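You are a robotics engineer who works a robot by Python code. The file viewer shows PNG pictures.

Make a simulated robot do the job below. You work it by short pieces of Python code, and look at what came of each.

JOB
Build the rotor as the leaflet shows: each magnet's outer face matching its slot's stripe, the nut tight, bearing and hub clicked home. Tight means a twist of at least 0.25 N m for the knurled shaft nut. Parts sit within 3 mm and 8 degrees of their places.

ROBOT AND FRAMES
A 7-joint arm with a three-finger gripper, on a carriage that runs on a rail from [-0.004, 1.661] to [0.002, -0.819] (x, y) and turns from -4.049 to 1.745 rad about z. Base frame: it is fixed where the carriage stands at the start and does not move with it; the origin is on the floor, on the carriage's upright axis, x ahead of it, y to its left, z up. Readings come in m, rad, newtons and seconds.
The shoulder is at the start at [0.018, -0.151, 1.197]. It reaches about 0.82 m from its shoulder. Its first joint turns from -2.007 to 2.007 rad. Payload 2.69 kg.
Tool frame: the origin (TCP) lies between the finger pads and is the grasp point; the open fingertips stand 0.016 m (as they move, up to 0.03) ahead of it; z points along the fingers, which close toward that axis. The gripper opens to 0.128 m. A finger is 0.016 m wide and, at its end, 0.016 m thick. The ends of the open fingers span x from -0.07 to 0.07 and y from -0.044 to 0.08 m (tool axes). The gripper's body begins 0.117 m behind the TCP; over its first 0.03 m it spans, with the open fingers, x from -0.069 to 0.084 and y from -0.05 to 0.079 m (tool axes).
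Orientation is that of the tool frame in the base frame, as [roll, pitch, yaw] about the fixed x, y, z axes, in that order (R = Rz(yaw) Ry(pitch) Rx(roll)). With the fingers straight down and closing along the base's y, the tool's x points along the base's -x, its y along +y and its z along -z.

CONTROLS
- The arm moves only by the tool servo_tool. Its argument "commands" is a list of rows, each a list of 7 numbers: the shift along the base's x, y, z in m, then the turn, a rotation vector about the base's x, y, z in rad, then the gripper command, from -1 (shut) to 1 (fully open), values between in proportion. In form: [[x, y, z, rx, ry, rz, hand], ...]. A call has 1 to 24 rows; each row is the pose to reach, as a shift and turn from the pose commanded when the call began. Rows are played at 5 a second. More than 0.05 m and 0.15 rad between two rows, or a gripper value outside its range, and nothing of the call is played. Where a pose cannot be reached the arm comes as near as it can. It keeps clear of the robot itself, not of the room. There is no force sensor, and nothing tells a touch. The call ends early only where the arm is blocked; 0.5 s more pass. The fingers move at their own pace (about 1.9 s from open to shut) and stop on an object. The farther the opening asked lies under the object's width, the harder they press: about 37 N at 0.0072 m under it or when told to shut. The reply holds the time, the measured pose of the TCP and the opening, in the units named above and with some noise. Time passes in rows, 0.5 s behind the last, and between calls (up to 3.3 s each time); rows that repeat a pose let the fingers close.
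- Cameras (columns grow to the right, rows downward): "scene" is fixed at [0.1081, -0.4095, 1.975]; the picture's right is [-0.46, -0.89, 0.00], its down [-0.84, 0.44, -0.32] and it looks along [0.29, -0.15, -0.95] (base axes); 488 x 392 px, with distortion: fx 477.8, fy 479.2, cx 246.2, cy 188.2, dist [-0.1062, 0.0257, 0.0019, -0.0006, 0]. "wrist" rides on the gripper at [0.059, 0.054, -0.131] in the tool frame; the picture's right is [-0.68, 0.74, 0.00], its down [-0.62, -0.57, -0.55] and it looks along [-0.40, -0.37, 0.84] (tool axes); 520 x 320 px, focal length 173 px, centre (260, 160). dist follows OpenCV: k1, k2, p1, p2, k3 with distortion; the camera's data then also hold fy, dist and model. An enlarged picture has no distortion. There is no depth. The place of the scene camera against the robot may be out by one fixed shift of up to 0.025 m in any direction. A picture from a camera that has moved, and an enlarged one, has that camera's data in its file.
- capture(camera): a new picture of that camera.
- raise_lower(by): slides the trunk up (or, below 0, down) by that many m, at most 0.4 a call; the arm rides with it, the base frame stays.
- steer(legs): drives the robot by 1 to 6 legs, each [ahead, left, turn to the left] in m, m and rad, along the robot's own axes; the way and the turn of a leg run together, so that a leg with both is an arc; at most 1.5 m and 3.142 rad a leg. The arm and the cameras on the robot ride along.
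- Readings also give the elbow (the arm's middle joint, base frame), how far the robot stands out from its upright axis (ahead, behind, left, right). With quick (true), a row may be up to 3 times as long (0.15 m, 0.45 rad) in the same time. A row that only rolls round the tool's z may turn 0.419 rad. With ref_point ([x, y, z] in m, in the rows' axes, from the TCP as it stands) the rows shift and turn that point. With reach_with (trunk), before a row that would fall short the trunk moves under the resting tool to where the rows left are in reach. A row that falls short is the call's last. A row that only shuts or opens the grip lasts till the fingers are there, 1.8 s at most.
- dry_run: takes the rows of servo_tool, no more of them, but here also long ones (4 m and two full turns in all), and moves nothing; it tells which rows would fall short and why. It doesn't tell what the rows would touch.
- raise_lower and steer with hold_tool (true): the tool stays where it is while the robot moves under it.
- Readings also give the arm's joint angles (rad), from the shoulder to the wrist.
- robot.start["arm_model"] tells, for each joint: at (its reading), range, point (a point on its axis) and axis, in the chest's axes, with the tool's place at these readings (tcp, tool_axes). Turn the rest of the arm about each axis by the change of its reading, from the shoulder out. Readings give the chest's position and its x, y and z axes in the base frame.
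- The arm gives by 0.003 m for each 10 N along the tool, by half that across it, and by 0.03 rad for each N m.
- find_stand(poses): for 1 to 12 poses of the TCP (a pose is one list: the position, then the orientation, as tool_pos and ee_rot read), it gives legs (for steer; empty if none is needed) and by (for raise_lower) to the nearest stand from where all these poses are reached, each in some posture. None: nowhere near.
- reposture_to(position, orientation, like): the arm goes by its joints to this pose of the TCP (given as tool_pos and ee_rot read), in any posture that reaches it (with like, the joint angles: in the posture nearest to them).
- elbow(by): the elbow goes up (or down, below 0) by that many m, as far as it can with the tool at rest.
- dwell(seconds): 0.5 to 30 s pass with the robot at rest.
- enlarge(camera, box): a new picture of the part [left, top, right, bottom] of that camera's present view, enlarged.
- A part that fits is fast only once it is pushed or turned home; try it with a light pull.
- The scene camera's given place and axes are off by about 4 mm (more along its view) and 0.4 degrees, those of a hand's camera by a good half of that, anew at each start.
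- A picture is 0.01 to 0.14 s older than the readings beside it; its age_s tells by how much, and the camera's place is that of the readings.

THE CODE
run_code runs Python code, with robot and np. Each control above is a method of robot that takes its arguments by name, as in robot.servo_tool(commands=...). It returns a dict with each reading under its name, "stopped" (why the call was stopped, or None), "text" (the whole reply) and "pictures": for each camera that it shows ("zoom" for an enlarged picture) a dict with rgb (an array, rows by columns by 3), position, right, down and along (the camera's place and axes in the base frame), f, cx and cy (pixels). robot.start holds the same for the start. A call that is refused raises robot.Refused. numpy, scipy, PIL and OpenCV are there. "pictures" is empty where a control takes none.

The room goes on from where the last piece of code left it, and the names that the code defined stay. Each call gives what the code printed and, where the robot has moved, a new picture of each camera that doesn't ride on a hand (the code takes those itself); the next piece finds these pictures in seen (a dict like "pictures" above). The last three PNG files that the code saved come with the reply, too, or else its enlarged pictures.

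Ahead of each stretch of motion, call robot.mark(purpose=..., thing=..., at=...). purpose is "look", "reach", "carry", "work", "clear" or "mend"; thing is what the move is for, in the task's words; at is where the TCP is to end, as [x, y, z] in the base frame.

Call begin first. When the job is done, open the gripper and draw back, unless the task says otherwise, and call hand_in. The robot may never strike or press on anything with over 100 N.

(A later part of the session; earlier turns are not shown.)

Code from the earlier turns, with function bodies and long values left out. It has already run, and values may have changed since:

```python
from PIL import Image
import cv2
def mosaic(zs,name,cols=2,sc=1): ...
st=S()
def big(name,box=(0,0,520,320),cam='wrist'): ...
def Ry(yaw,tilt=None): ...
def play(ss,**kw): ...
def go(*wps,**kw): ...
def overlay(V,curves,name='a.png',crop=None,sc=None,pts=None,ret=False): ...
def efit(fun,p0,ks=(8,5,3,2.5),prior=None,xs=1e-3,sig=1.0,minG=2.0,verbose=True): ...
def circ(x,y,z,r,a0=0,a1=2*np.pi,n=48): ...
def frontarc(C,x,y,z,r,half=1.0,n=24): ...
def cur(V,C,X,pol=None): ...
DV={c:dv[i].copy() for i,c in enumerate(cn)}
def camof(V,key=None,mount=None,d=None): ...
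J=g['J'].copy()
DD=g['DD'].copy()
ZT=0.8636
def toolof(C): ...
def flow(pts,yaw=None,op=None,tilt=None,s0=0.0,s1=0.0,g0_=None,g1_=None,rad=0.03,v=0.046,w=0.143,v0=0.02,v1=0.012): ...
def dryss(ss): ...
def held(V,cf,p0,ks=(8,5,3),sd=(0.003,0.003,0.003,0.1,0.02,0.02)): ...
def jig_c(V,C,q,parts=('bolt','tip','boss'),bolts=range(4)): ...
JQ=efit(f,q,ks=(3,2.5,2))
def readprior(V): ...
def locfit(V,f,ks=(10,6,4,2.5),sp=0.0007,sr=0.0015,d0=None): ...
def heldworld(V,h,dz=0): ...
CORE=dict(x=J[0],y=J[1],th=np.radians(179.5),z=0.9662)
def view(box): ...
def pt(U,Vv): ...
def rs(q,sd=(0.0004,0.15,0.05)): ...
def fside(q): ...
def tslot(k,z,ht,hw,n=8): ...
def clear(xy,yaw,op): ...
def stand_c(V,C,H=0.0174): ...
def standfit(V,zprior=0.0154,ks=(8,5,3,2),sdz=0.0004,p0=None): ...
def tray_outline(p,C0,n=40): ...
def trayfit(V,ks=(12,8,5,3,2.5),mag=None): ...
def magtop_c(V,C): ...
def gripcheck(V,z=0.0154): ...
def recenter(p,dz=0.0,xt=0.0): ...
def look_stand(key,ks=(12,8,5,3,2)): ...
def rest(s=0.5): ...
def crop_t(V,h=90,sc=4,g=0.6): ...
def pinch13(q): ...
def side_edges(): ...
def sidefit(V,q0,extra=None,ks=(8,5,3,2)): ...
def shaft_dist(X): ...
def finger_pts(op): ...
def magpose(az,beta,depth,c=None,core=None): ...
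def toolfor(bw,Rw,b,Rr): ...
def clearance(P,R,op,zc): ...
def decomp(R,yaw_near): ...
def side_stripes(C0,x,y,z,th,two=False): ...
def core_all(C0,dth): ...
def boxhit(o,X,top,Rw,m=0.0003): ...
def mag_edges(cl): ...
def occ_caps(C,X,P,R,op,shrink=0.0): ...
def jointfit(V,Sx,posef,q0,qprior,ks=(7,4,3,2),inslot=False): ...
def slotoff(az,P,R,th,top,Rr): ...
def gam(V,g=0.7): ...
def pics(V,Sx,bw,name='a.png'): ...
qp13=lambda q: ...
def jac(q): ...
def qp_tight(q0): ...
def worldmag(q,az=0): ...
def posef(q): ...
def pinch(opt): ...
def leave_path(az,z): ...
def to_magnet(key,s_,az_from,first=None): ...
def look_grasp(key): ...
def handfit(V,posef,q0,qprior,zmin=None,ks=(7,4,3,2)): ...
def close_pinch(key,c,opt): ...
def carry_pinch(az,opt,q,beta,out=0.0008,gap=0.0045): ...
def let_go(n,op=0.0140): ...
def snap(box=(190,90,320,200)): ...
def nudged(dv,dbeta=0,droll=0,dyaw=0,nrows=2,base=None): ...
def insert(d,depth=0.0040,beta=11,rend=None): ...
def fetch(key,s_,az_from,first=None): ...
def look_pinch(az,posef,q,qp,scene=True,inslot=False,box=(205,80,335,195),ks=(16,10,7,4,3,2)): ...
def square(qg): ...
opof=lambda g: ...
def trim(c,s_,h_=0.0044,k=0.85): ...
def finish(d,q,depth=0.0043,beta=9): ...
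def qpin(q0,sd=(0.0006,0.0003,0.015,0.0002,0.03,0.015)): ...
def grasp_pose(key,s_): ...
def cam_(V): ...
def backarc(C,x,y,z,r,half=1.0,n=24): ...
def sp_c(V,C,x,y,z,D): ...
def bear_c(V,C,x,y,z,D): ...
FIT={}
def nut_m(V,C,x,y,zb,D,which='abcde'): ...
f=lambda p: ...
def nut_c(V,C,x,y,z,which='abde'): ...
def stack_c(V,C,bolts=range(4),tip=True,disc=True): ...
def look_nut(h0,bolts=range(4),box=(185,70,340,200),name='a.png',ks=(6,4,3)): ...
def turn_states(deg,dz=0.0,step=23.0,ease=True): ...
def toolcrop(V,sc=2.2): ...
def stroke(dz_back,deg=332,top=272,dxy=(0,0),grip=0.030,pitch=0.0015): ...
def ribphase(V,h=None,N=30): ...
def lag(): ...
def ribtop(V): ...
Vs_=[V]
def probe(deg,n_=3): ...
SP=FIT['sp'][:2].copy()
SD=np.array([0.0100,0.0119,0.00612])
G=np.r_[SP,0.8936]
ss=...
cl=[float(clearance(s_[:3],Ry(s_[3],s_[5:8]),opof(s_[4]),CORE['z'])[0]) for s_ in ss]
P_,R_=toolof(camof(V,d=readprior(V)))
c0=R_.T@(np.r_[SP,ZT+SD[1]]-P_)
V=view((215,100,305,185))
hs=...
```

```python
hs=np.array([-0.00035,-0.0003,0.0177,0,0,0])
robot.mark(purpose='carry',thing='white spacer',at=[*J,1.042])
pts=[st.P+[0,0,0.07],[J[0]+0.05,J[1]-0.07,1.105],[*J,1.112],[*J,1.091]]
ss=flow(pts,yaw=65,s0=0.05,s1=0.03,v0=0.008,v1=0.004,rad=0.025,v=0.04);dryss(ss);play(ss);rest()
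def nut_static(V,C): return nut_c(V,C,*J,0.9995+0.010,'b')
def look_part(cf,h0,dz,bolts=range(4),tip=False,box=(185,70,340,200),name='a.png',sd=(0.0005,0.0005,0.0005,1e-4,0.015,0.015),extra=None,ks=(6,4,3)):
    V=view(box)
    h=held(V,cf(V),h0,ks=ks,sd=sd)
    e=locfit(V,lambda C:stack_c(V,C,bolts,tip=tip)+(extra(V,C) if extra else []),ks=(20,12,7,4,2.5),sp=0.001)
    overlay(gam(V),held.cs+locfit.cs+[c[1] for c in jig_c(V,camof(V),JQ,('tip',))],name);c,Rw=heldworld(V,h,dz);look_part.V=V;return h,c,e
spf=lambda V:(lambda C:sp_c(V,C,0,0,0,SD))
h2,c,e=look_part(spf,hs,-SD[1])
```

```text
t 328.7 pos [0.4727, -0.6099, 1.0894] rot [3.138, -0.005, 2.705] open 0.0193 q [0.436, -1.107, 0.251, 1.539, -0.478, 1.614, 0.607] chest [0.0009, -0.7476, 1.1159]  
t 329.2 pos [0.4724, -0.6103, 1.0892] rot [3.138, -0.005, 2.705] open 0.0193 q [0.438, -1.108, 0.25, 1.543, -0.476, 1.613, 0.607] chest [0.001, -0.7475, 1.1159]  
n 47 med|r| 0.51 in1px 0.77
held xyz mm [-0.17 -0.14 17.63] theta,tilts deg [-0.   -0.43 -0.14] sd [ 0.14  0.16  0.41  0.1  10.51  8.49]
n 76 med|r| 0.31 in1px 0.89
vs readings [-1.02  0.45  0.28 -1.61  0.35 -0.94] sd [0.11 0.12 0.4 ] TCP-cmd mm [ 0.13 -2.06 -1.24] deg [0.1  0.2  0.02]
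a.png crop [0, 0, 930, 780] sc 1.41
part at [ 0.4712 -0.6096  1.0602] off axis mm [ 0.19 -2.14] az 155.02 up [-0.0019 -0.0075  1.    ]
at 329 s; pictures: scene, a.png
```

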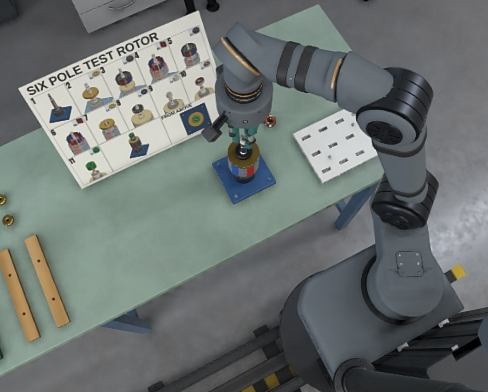

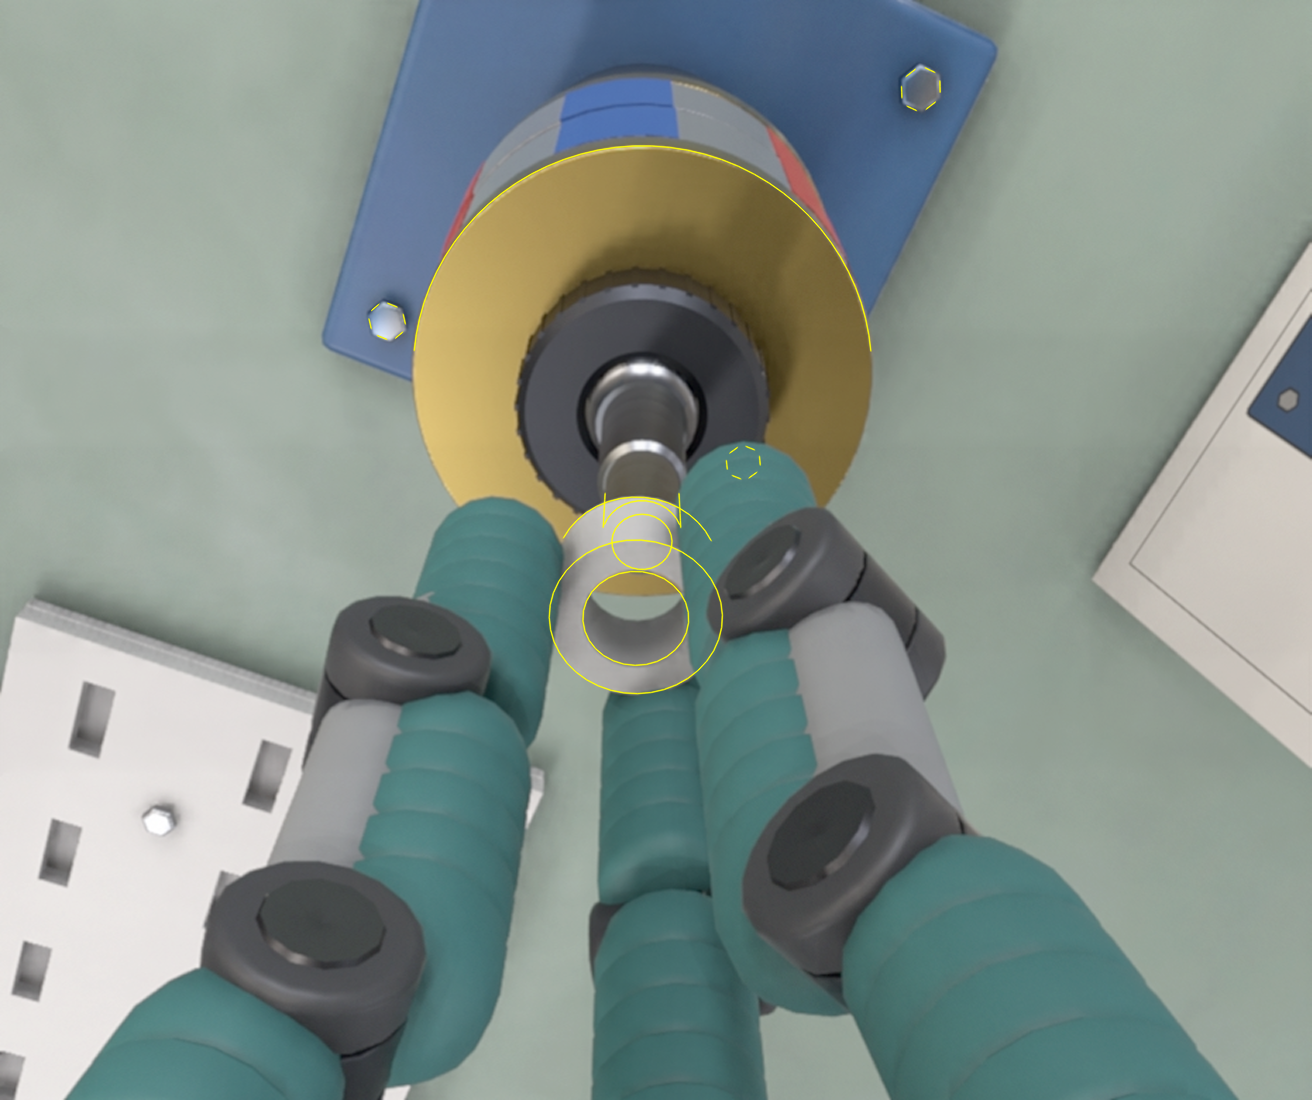

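```python
go(dict(d=[-0.0001,0.0014,-0.002],n=2),dict(d=[0,0,-0.008],n=3),dict(d=[0,0,-0.011],n=2));rest()
h2,c,e=look_part(spf,hs,-SD[1],bolts=(0,1,3),tip=True)
```

```text
t 330.9 pos [0.4702, -0.6073, 1.0697] rot [3.14, -0.005, 2.705] open 0.0193 q [0.452, -1.136, 0.269, 1.599, -0.44, 1.517, 0.658] chest [0.0011, -0.7475, 1.1159]  
t 331.4 pos [0.4701, -0.6075, 1.0699] rot [3.138, -0.005, 2.705] open 0.0193 q [0.454, -1.136, 0.267, 1.599, -0.438, 1.517, 0.658] chest [0.001, -0.7475, 1.1159]  
n 44 med|r| 0.37 in1px 0.86
held xyz mm [-0.22 -0.14 17.73] theta,tilts deg [-0.   -0.37  0.07] sd [ 0.14  0.15  0.39  0.1  10.34  8.41]
n 123 med|r| 0.41 in1px 0.85
vs readings [-0.31  0.43  0.17 -1.82  0.48 -1.  ] sd [0.06 0.1  0.2 ] TCP-cmd mm [-1.13 -0.48  0.32] deg [0.08 0.18 0.04]
a.png crop [0, 0, 930, 780] sc 1.41
part at [ 0.4699 -0.6067  1.0407] off axis mm [-1.17  0.82] az 155.04 up [ 0.0017 -0.0078  1.    ]
at 331 s; pictures: scene, a.png
```

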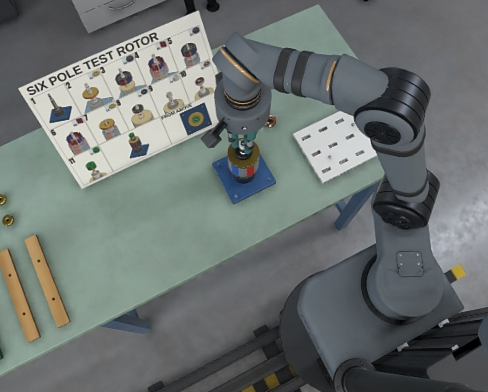

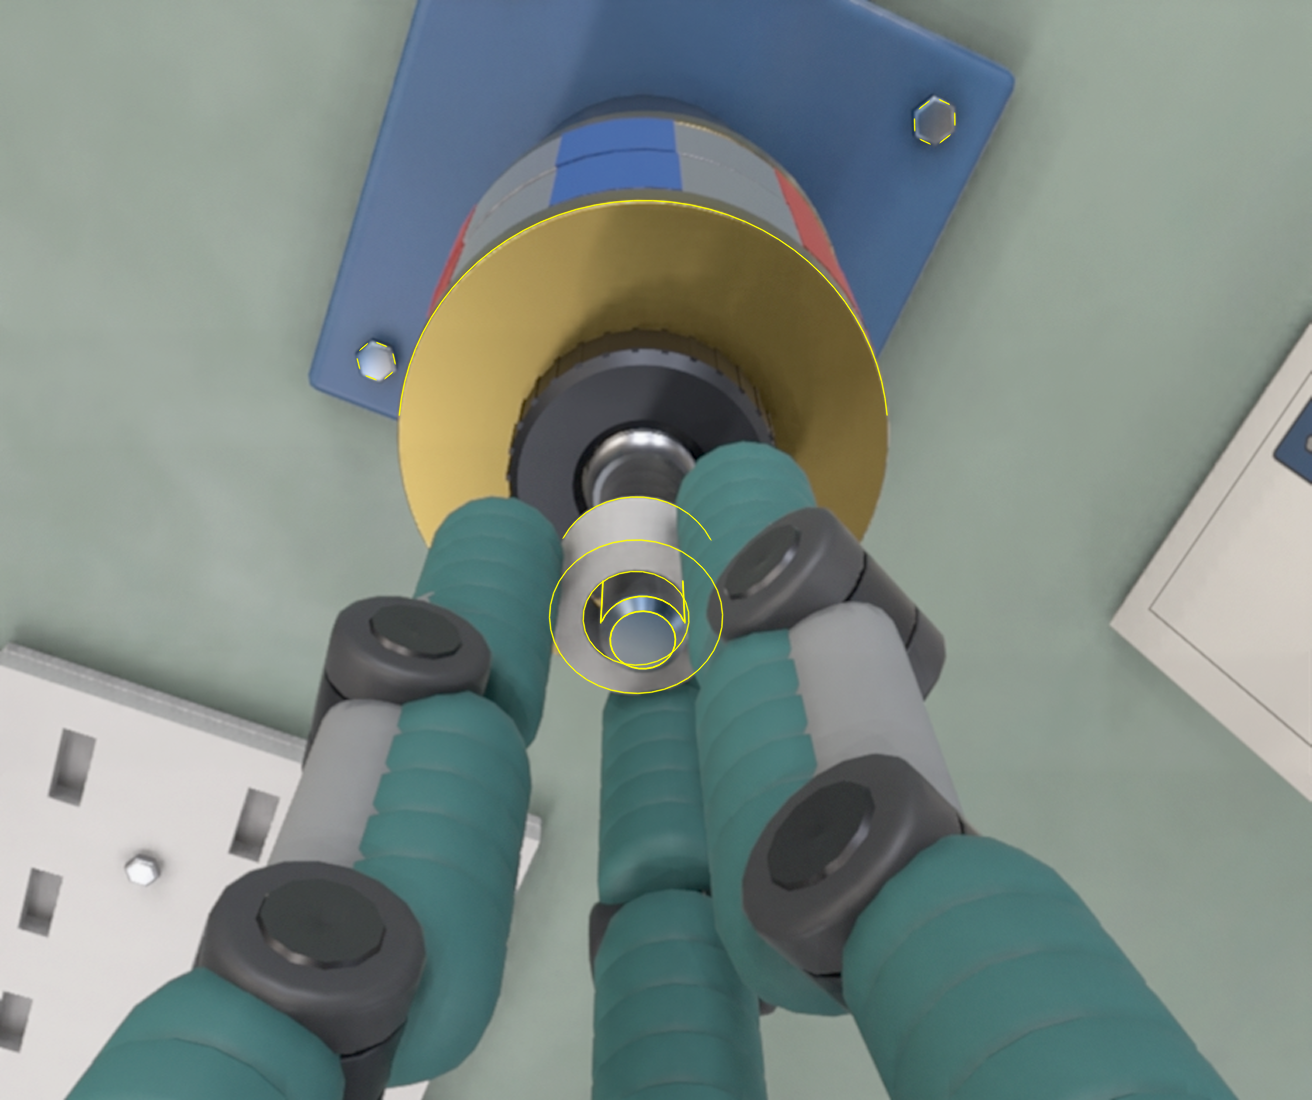

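```python
r=go(dict(d=[0.0009,-0.0007,-0.002],n=1),dict(d=[0,0,-0.007],n=3));err=np.array(r['tool_pos'])-st.P;print(err*1e3);assert err[2]<0.0028
r=go(dict(d=[0,0,-0.014],n=3),dict(d=[0,0,-0.0055],n=3));print((np.array(r['tool_pos'])-st.P)*1e3)
h2,c,e=look_part(spf,hs,-SD[1],bolts=(0,1,3),tip=True)
```

```text
t 332.5 pos [0.4721, -0.6068, 1.061] rot [3.14, -0.005, 2.705] open 0.0193 q [0.459, -1.143, 0.283, 1.616, -0.426, 1.478, 0.672] chest [0.0008, -0.7479, 1.1159]  
[ 0.2491 -0.0018 -0.    ]
t 333.9 pos [0.4709, -0.6083, 1.044] rot [3.137, 0.002, 2.705] open 0.0193 q [0.482, -1.169, 0.297, 1.669, -0.393, 1.386, 0.712] chest [0.0004, -0.7479, 1.1161]  
[-0.9509 -1.5018  2.5   ]
n 41 med|r| 0.39 in1px 0.78
held xyz mm [-0.18 -0.08 17.75] theta,tilts deg [ 0.   -0.22  0.21] sd [ 0.14  0.16  0.41  0.1  11.33  8.49]
n 117 med|r| 0.40 in1px 0.94
vs readings [-0.32  0.5   0.31 -1.26  0.94 -0.9 ] sd [0.05 0.08 0.17] TCP-cmd mm [-1.59 -0.52  3.38] deg [ 0.13 -0.12  0.01]
a.png crop [0, 0, 930, 780] sc 1.41
part at [ 0.4704 -0.6073  1.0152] off axis mm [-0.62  0.17] az 155.01 up [-0.0003 -0.0073  1.    ]
at 334 s; pictures: scene, a.png
```

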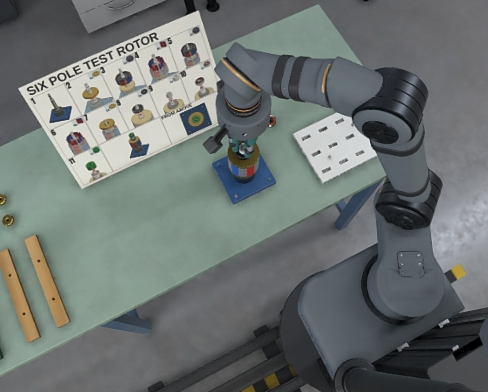

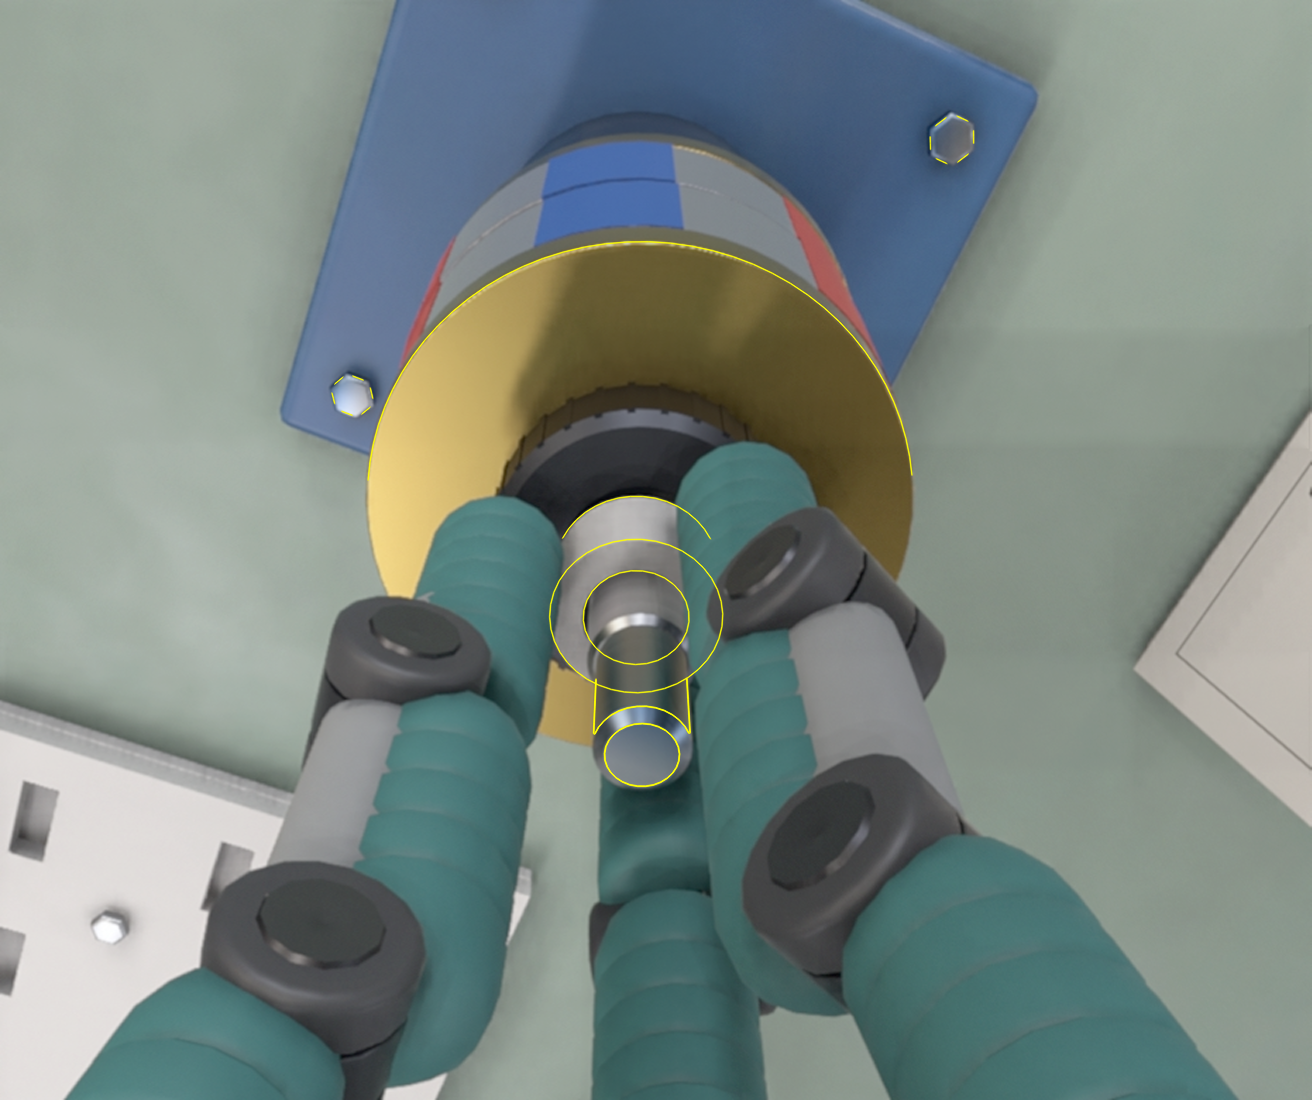

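```python
robot.mark(purpose='clear',thing='white spacer',at=[*J,1.10])
go(dict(d=[0,0,0.002],op=0.026),dict(op=0.031))
BE=FIT['bear'][:2].copy();BD=np.array([0.01590,0.0098,0.00885,0.01342])
G=np.r_[BE+[0.0006,0],0.8940]
robot.mark(purpose='reach',thing='bearing',at=G.tolist())
ss=flow([[*st.P[:2],1.105],[J[0]+0.045,J[1]-0.06,1.098],[*G[:2],0.975],G],yaw=52,op=0.048,s0=0.06,s1=0.04,g0_=0.02,g1_=0.10,v0=0.008,v1=0.004,rad=0.028,v=0.04)
cl=[float(clearance(s_[:3],Ry(s_[3],s_[5:8]),opof(s_[4]),CORE['z'])[0]) for s_ in ss];print(len(ss),cl);assert min(cl)>6
dryss(ss);play(ss);rest()
V=view((215,100,305,185))
P_,R_=toolof(camof(V,d=readprior(V)));c0=R_.T@(np.r_[BE,ZT+BD[1]]-P_);print(c0,(P_-st.P)*1e3)
hb=held(V,lambda C:bear_c(V,C,0,0,0,BD),[*c0,0,0,0],ks=(20,12,8,5,3),sd=(0.003,0.003,0.001,1e-4,0.004,0.004))
overlay(gam(V),held.cs,'a.png')
Sx=big('sx',(205,125,286,190),'scene');Image.fromarray(cv2.resize(gam(Sx)['rgb'],None,fx=2,fy=2,interpolation=cv2.INTER_CUBIC)).save('b.png')
```

```text
t 334.7 pos [0.4701, -0.6089, 1.0428] rot [3.138, 0.002, 2.705] open 0.0312 q [0.483, -1.173, 0.297, 1.676, -0.389, 1.377, 0.716] chest [0.0009, -0.7476, 1.1158]  
11 [8.55, 14.27, 27.54, 51.15, 69.88, 85.49, 101.77, 113.74, 114.37, 114.87, 115.47]
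t 337.3 pos [0.5656, -0.7371, 0.8955] rot [-3.141, -0.001, 2.475] open 0.0473 q [0.707, -1.014, 0.705, 1.641, -0.244, 0.93, 0.709] chest [0.001, -0.7475, 1.1164]  
t 337.8 pos [0.5658, -0.737, 0.8953] rot [-3.141, -0.001, 2.475] open 0.0473 q [0.707, -1.014, 0.707, 1.639, -0.243, 0.929, 0.709] chest [0.001, -0.7475, 1.1164]  
[0.0013 0.0024 0.0212] [-1.0079 -2.6905  0.5921]
n 123 med|r| 0.51 in1px 0.79
held xyz mm [-0.64  2.02 22.11] theta,tilts deg [ 0.    0.15 -0.12] sd [0.1  0.1  0.28 0.1  3.66 3.53]
a.png crop [0, 0, 539, 510] sc 2.157
at 338 s; pictures: scene, a.png, b.png
```

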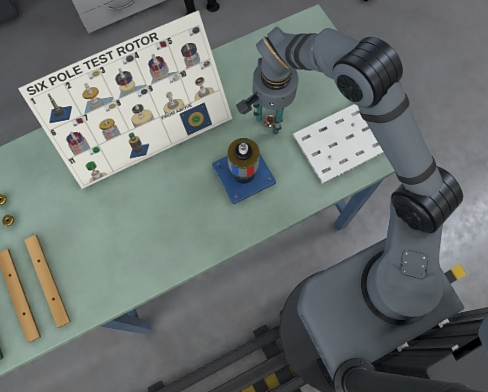

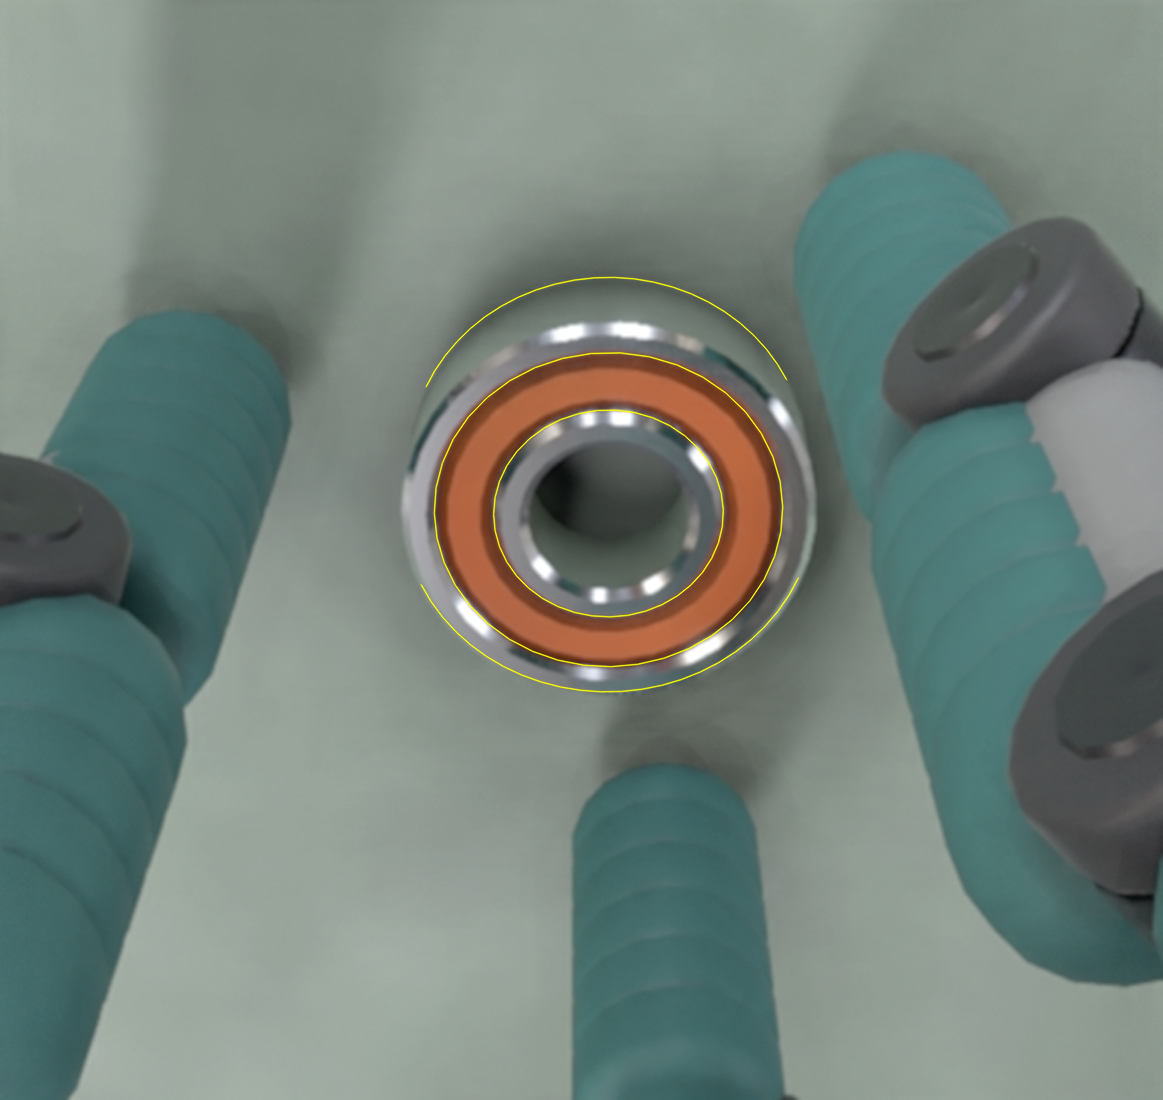

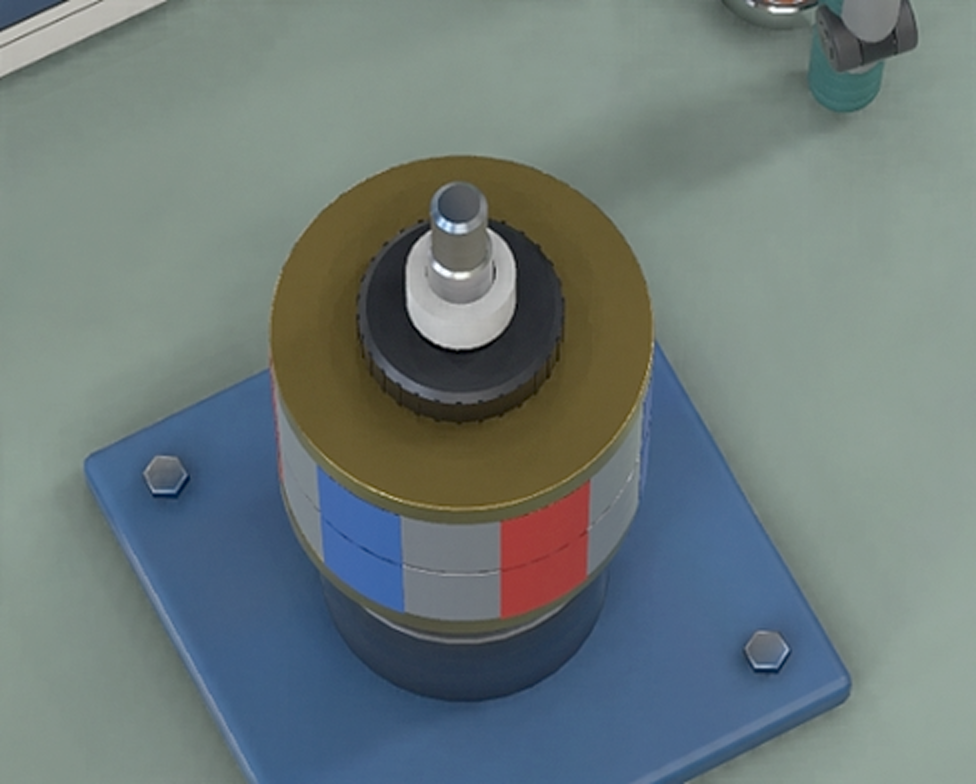

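```python
def scene_fit(Sx,f_extra,p0,ks=(8,5,3,2)):
    def f(p):
        C=camof(Sx,d=DV['s']+np.r_[0,0,0,p[:3]])
        return jig_c(Sx,C,JQ,('bolt',),bolts=(0,3))+[cur(Sx,C,circ(*J,0.9991,DD[0],n=60)),cur(Sx,C,circ(*J,JQ[3],JQ[4],n=30))]+f_extra(Sx,C,p[3:])
    p=efit(f,np.r_[0,0,0,p0],ks=ks,prior=lambda p:p[:3]/0.001,minG=1.5);print((p*1e3).round(2),(efit.sd*1e3).round(2));scene_fit.cs=[c[1] for c in f(p)];return p[3:]
zs=scene_fit(Sx,lambda V,C,p:[cur(V,C,frontarc(C,*J,p[0]-SD[1],SD[0],1.2,24)),cur(V,C,backarc(C,*J,p[0],SD[0],1.3,24)[[0,1,2,3,4,5,18,19,20,21,22,23]][:6])],[1.026])
go(dict(d=0.8*st.R@np.r_[hb[0]+0.0004,hb[1]+0.0004,0]+[0,0,-0.0015],op=0.040,n=2),dict(op=0.022))
V=view((215,100,305,185))
hb=held(V,lambda C:bear_c(V,C,0,0,0,BD),[-0.0004,-0.0004,0.0203,0,0,0],ks=(16,10,6,4,3),sd=(0.003,0.003,0.002,1e-4,0.03,0.03))
overlay(gam(V),held.cs,'a.png')
```

```text
n 138 med|r| 0.28 in1px 0.88
[   0.      0.21    0.28 1026.09] [0.31 0.17 0.81 0.29]
t 338.8 pos [0.5694, -0.7332, 0.8924] rot [-3.141, -0.001, 2.475] open 0.0312 q [0.7, -1.009, 0.716, 1.63, -0.243, 0.929, 0.71] chest [0.0011, -0.7474, 1.1164]  
n 94 med|r| 0.37 in1px 0.84
held xyz mm [-0.35 -0.21 20.06] theta,tilts deg [-0.    0.98 -0.84] sd [0.14 0.14 0.39 0.1  9.9  9.19]
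a.png crop [0, 0, 539, 510] sc 2.157
at 339 s; pictures: scene, a.png
```

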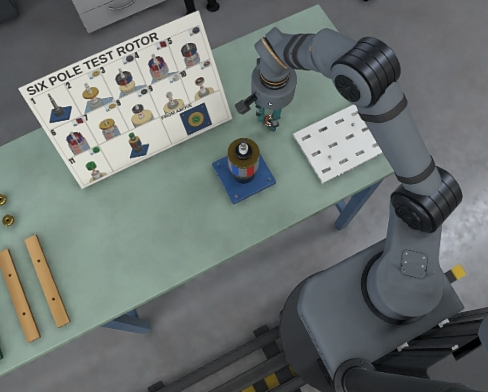

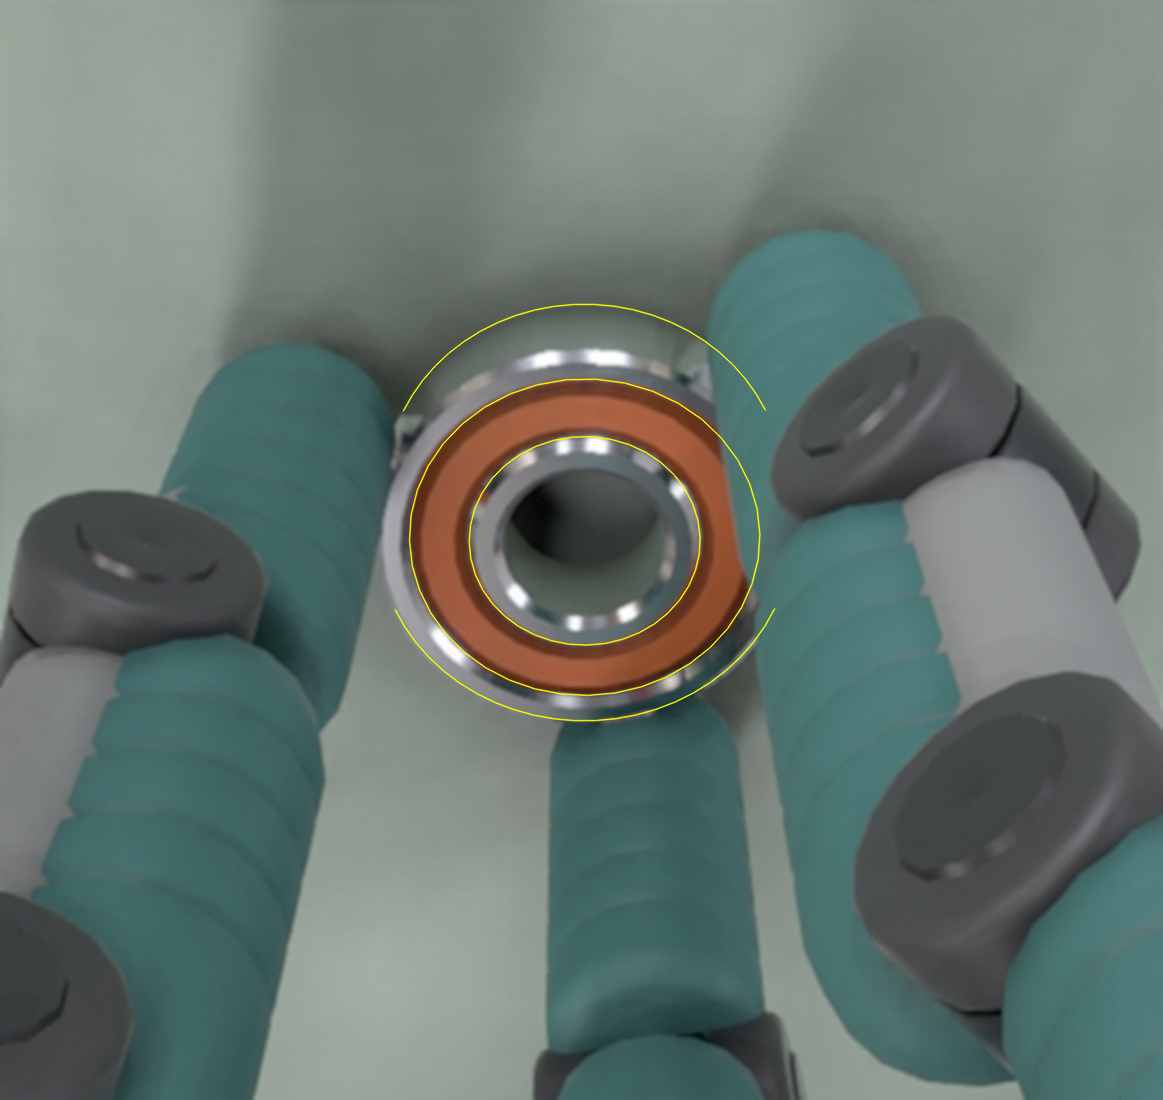

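```python
hb=np.array([-0.00035,-0.00025,0.0200,0,0,0])
robot.mark(purpose='carry',thing='bearing',at=[*J,1.056])
pts=[st.P+[0,0,0.08],[J[0]+0.05,J[1]-0.066,1.105],[J[0]+0.0006,J[1]+0.0008,1.112],[J[0]+0.0006,J[1]+0.0008,1.092]]
ss=flow(pts,yaw=65,s0=0.05,s1=0.03,v0=0.008,v1=0.004,rad=0.025,v=0.04);dryss(ss);play(ss);rest()
bf=lambda V:(lambda C:bear_c(V,C,0,0,0,BD)[:3])
h2,c,e=look_part(bf,hb,-0.010,bolts=(0,1,3))
```

```text
t 341.2 pos [0.4705, -0.6061, 1.0894] rot [3.139, 0.001, 2.702] open 0.0312 q [0.377, -1.047, 0.227, 1.578, -0.473, 1.597, 0.616] chest [0.0011, -0.7476, 1.1164]  
t 341.7 pos [0.4703, -0.606, 1.0897] rot [3.139, 0.001, 2.702] open 0.0312 q [0.377, -1.047, 0.225, 1.578, -0.471, 1.597, 0.614] chest [0.0011, -0.7475, 1.1164]  
n 84 med|r| 0.27 in1px 0.96
held xyz mm [-0.21 -0.14 19.75] theta,tilts deg [ 0.    0.69 -0.5 ] sd [0.13 0.13 0.35 0.1  7.68 8.01]
n 76 med|r| 0.29 in1px 0.88
vs readings [-0.08  0.95  0.44 -0.46  0.78 -0.39] sd [0.12 0.14 0.4 ] TCP-cmd mm [-1.24  1.42 -2.07] deg [ 0.07  0.05 -0.11]
a.png crop [0, 0, 930, 780] sc 1.41
part at [ 0.4705 -0.6056  1.0602] off axis mm [-0.51  1.9 ] az 154.9 up [-0.002   0.0134  0.9999]
at 342 s; pictures: scene, a.png
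```

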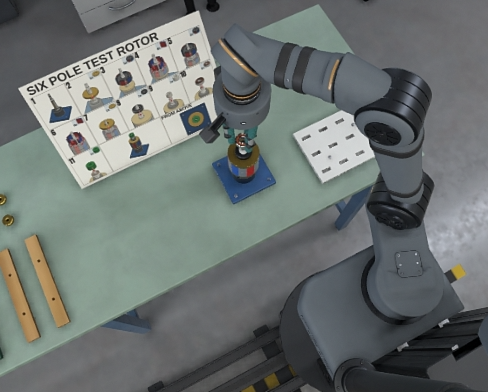

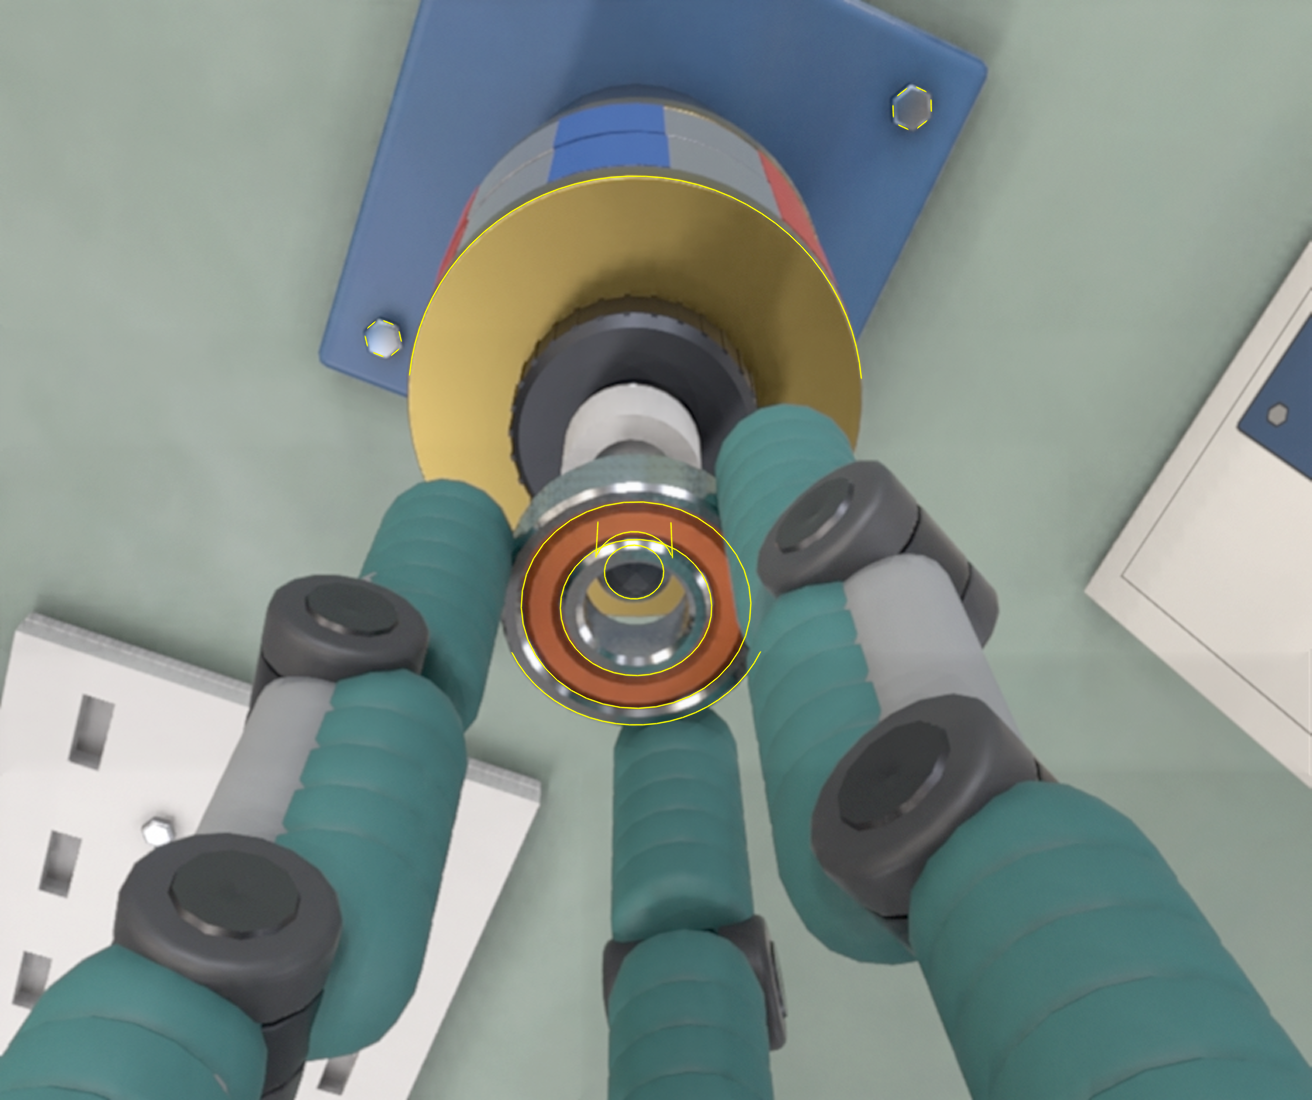

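```python
go(dict(d=[0.0003,-0.0011,-0.0025],n=2),dict(d=[0,0,-0.009],n=3),dict(d=[0,0,-0.011],n=2));rest()
h2,c,e=look_part(bf,hb,-0.010,bolts=(0,1,3),tip=True)
```

```text
t 343.3 pos [0.4713, -0.609, 1.0683] rot [3.139, 0.001, 2.702] open 0.0312 q [0.468, -1.152, 0.276, 1.6, -0.435, 1.503, 0.667] chest [0.0004, -0.7475, 1.118]  
t 343.8 pos [0.4712, -0.6087, 1.0687] rot [3.139, 0.001, 2.702] open 0.0312 q [0.468, -1.15, 0.274, 1.6, -0.435, 1.503, 0.665] chest [0.0005, -0.7471, 1.1179]  
n 84 med|r| 0.29 in1px 0.94
held xyz mm [-0.23 -0.17 19.81] theta,tilts deg [ 0.    0.79 -0.4 ] sd [0.13 0.14 0.36 0.1  7.92 8.17]
n 129 med|r| 0.38 in1px 0.88
vs readings [-0.35  0.74  0.33 -0.65  1.6  -0.32] sd [0.06 0.1  0.2 ] TCP-cmd mm [-1.32  0.1  -0.58] deg [ 0.07  0.07 -0.14]
a.png crop [0, 0, 930, 780] sc 1.41
part at [ 0.4707 -0.6081  1.0391] off axis mm [-0.32 -0.57] az 154.86 up [0.0008 0.0143 0.9999]
at 344 s; pictures: scene, a.png
```

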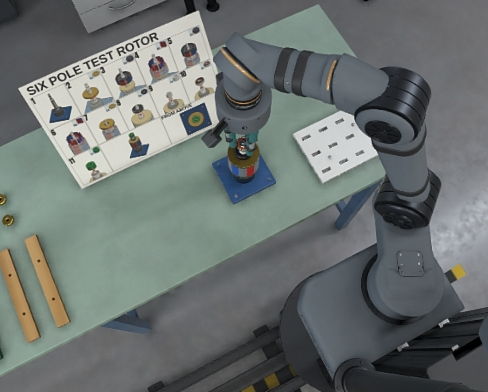

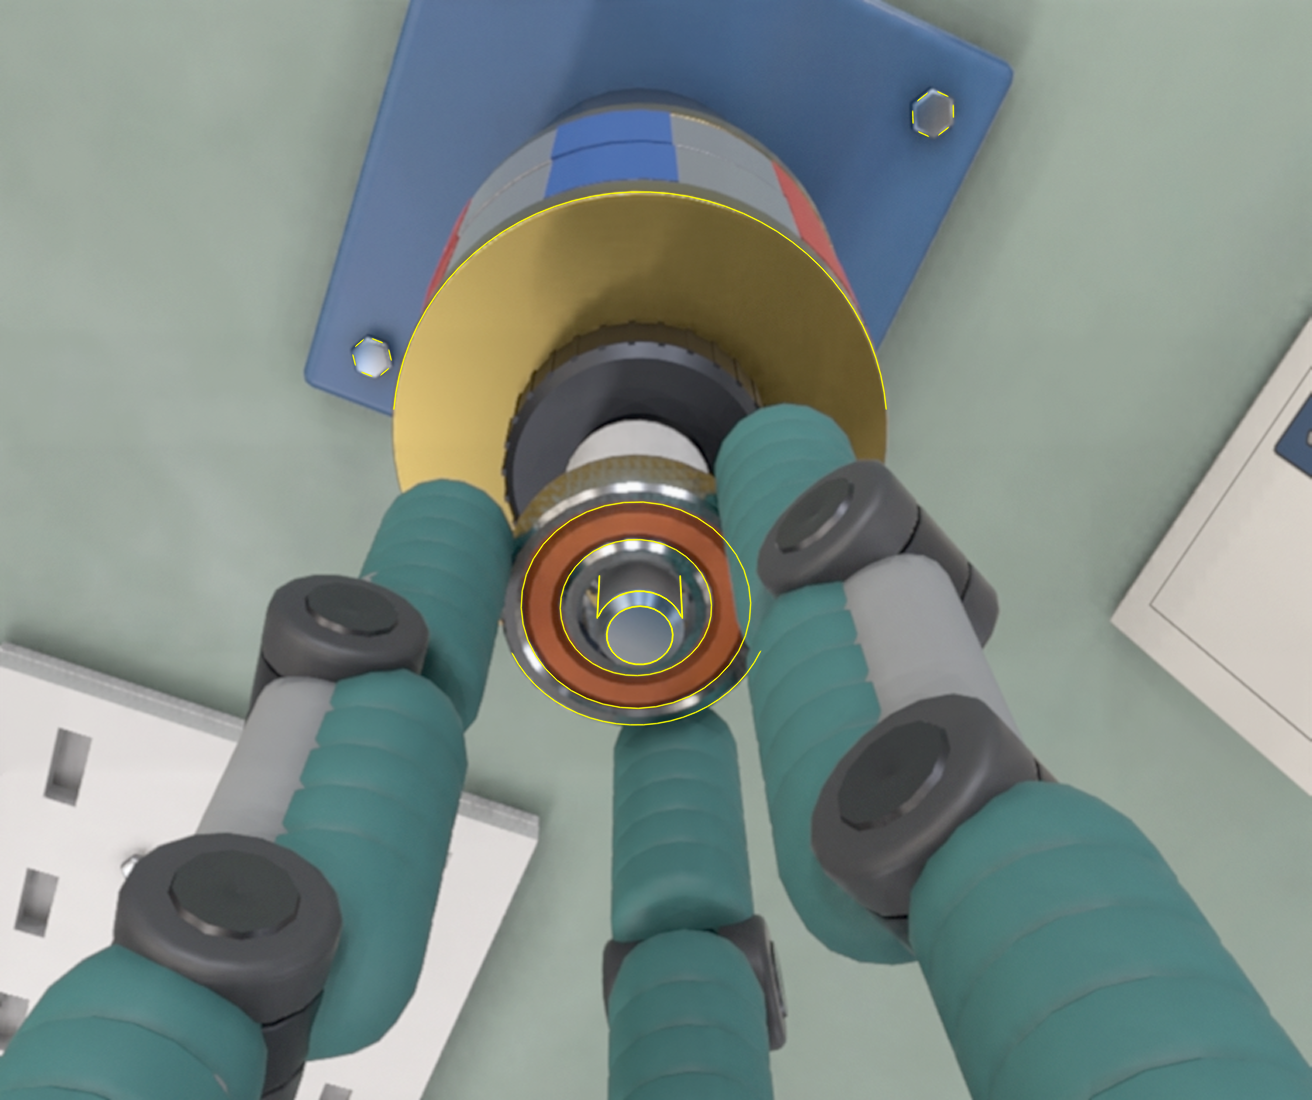

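```python
robot.mark(purpose='work',thing='bearing',at=[*J,1.056])
r=go(dict(d=[0.0003,0.0005,-0.002],n=1),dict(d=[0,0,-0.0150],n=6));print((np.array(r['tool_pos'])-st.P)*1e3,st.P)
loose=(0.0007,0.0007,0.002,1e-4,0.015,0.015)
h2,c,e=look_part(bf,hb,-0.010,bolts=(0,1,3),tip=True,sd=loose,ks=(12,8,5,3))
```

```text
t 345.5 pos [0.4708, -0.6071, 1.0573] rot [3.136, 0.0, 2.702] open 0.0312 q [0.478, -1.166, 0.29, 1.632, -0.412, 1.44, 0.693] chest [-0.0001, -0.7475, 1.1181]  
[-1.4509  0.1982  4.8   ] [ 0.4723 -0.6073  1.0525]
n 74 med|r| 0.42 in1px 0.91
held xyz mm [-0.09 -0.02 19.47] theta,tilts deg [0.   0.49 0.12] sd [0.19 0.2  0.54 0.1  9.13 9.8 ]
n 124 med|r| 0.39 in1px 0.88
vs readings [-0.06  0.27  0.14 -1.64 -0.07 -0.66] sd [0.05 0.09 0.19] TCP-cmd mm [-1.51  0.25  4.58] deg [ 0.16 -0.1  -0.19]
a.png crop [0, 0, 930, 780] sc 1.41
part at [ 0.4708 -0.6071  1.0276] off axis mm [-0.24  0.41] az 154.81 up [0.0038 0.0039 1.    ]
at 346 s; pictures: scene, a.png
```

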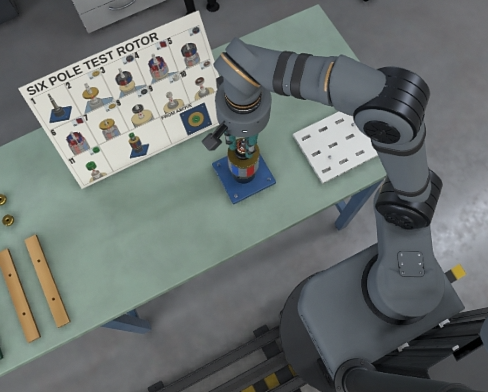

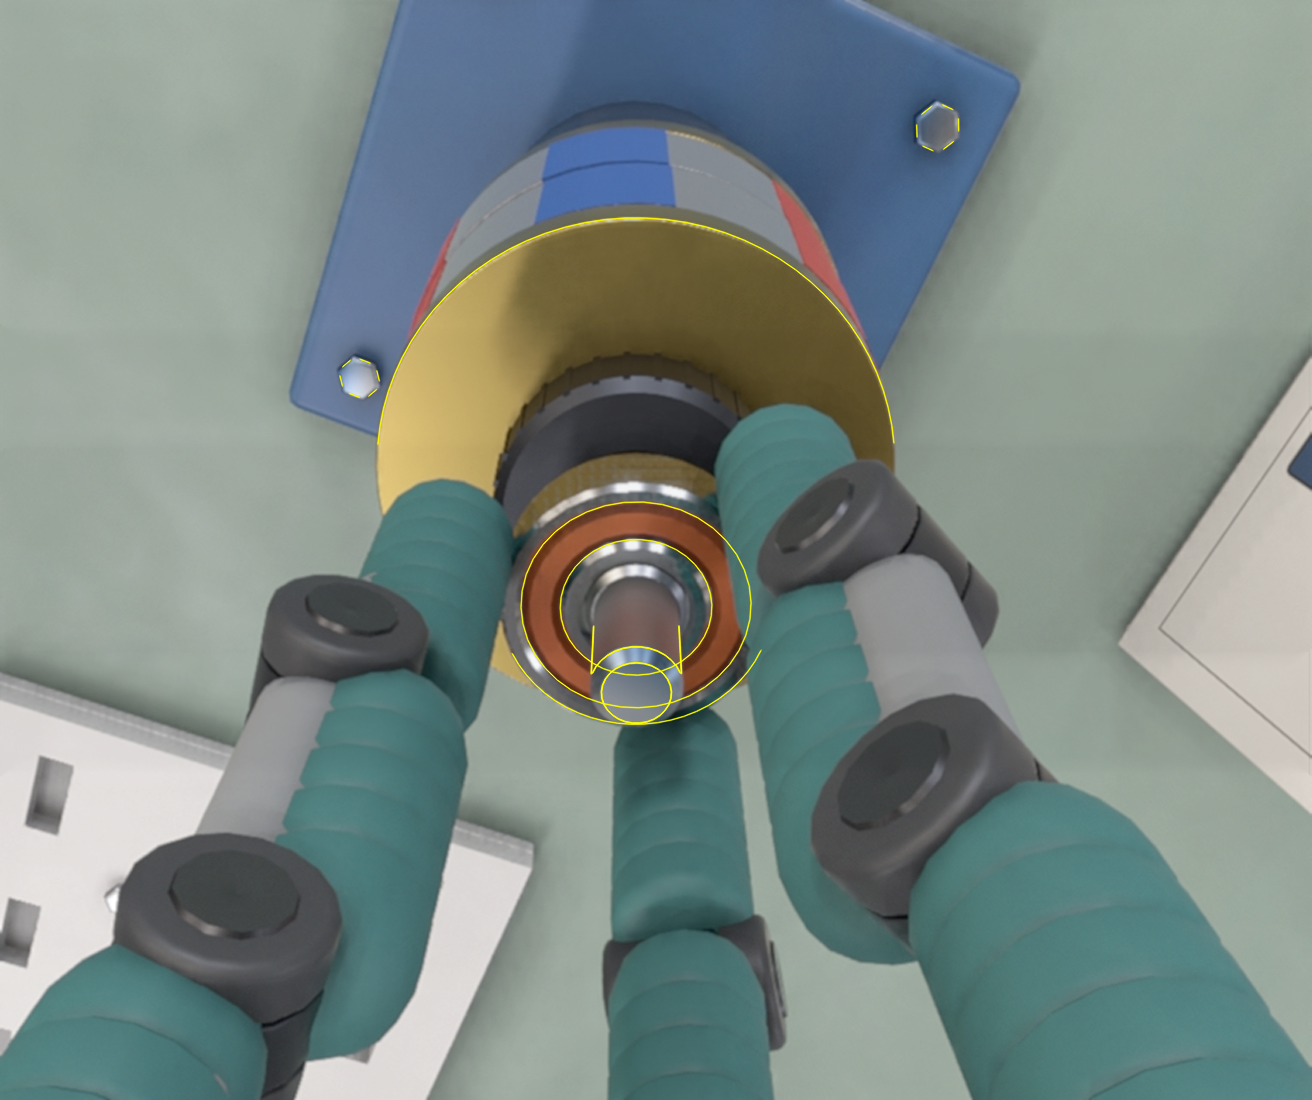

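```python
Vb1=look_part.V
r=go(dict(d=[0,0,-0.005],n=3));print((np.array(r['tool_pos'])-st.P)*1e3,st.P)
h2,c,e=look_part(bf,hb,-0.010,bolts=(0,1,3),tip=True,sd=loose,ks=(12,8,5,3));Vb2=look_part.V
mosaic([toolcrop(x) for x in (Vb1,Vb2)],'b.png',2)
```

```text
t 346.3 pos [0.4707, -0.6072, 1.0571] rot [3.132, 0.003, 2.7] open 0.0312 q [0.48, -1.168, 0.29, 1.635, -0.408, 1.433, 0.698] chest [-0.0009, -0.7469, 1.1181]  
[-1.5509  0.0982  9.6   ] [ 0.4723 -0.6073  1.0475]
n 76 med|r| 0.38 in1px 0.88
held xyz mm [-0.1  -0.03 19.32] theta,tilts deg [0.   0.5  0.14] sd [0.19 0.2  0.53 0.1  8.91 9.83]
n 124 med|r| 0.40 in1px 0.90
vs readings [ 0.3   0.33  0.12 -1.81  0.81 -0.42] sd [0.05 0.09 0.19] TCP-cmd mm [-1.61  0.23  9.51] deg [ 0.29 -0.33 -0.3 ]
a.png crop [0, 0, 930, 780] sc 1.41
part at [ 0.4708 -0.6071  1.0277] off axis mm [-0.22  0.44] az 154.7 up [0.0002 0.0018 1.    ]
at 346 s; pictures: scene, a.png, b.png
```

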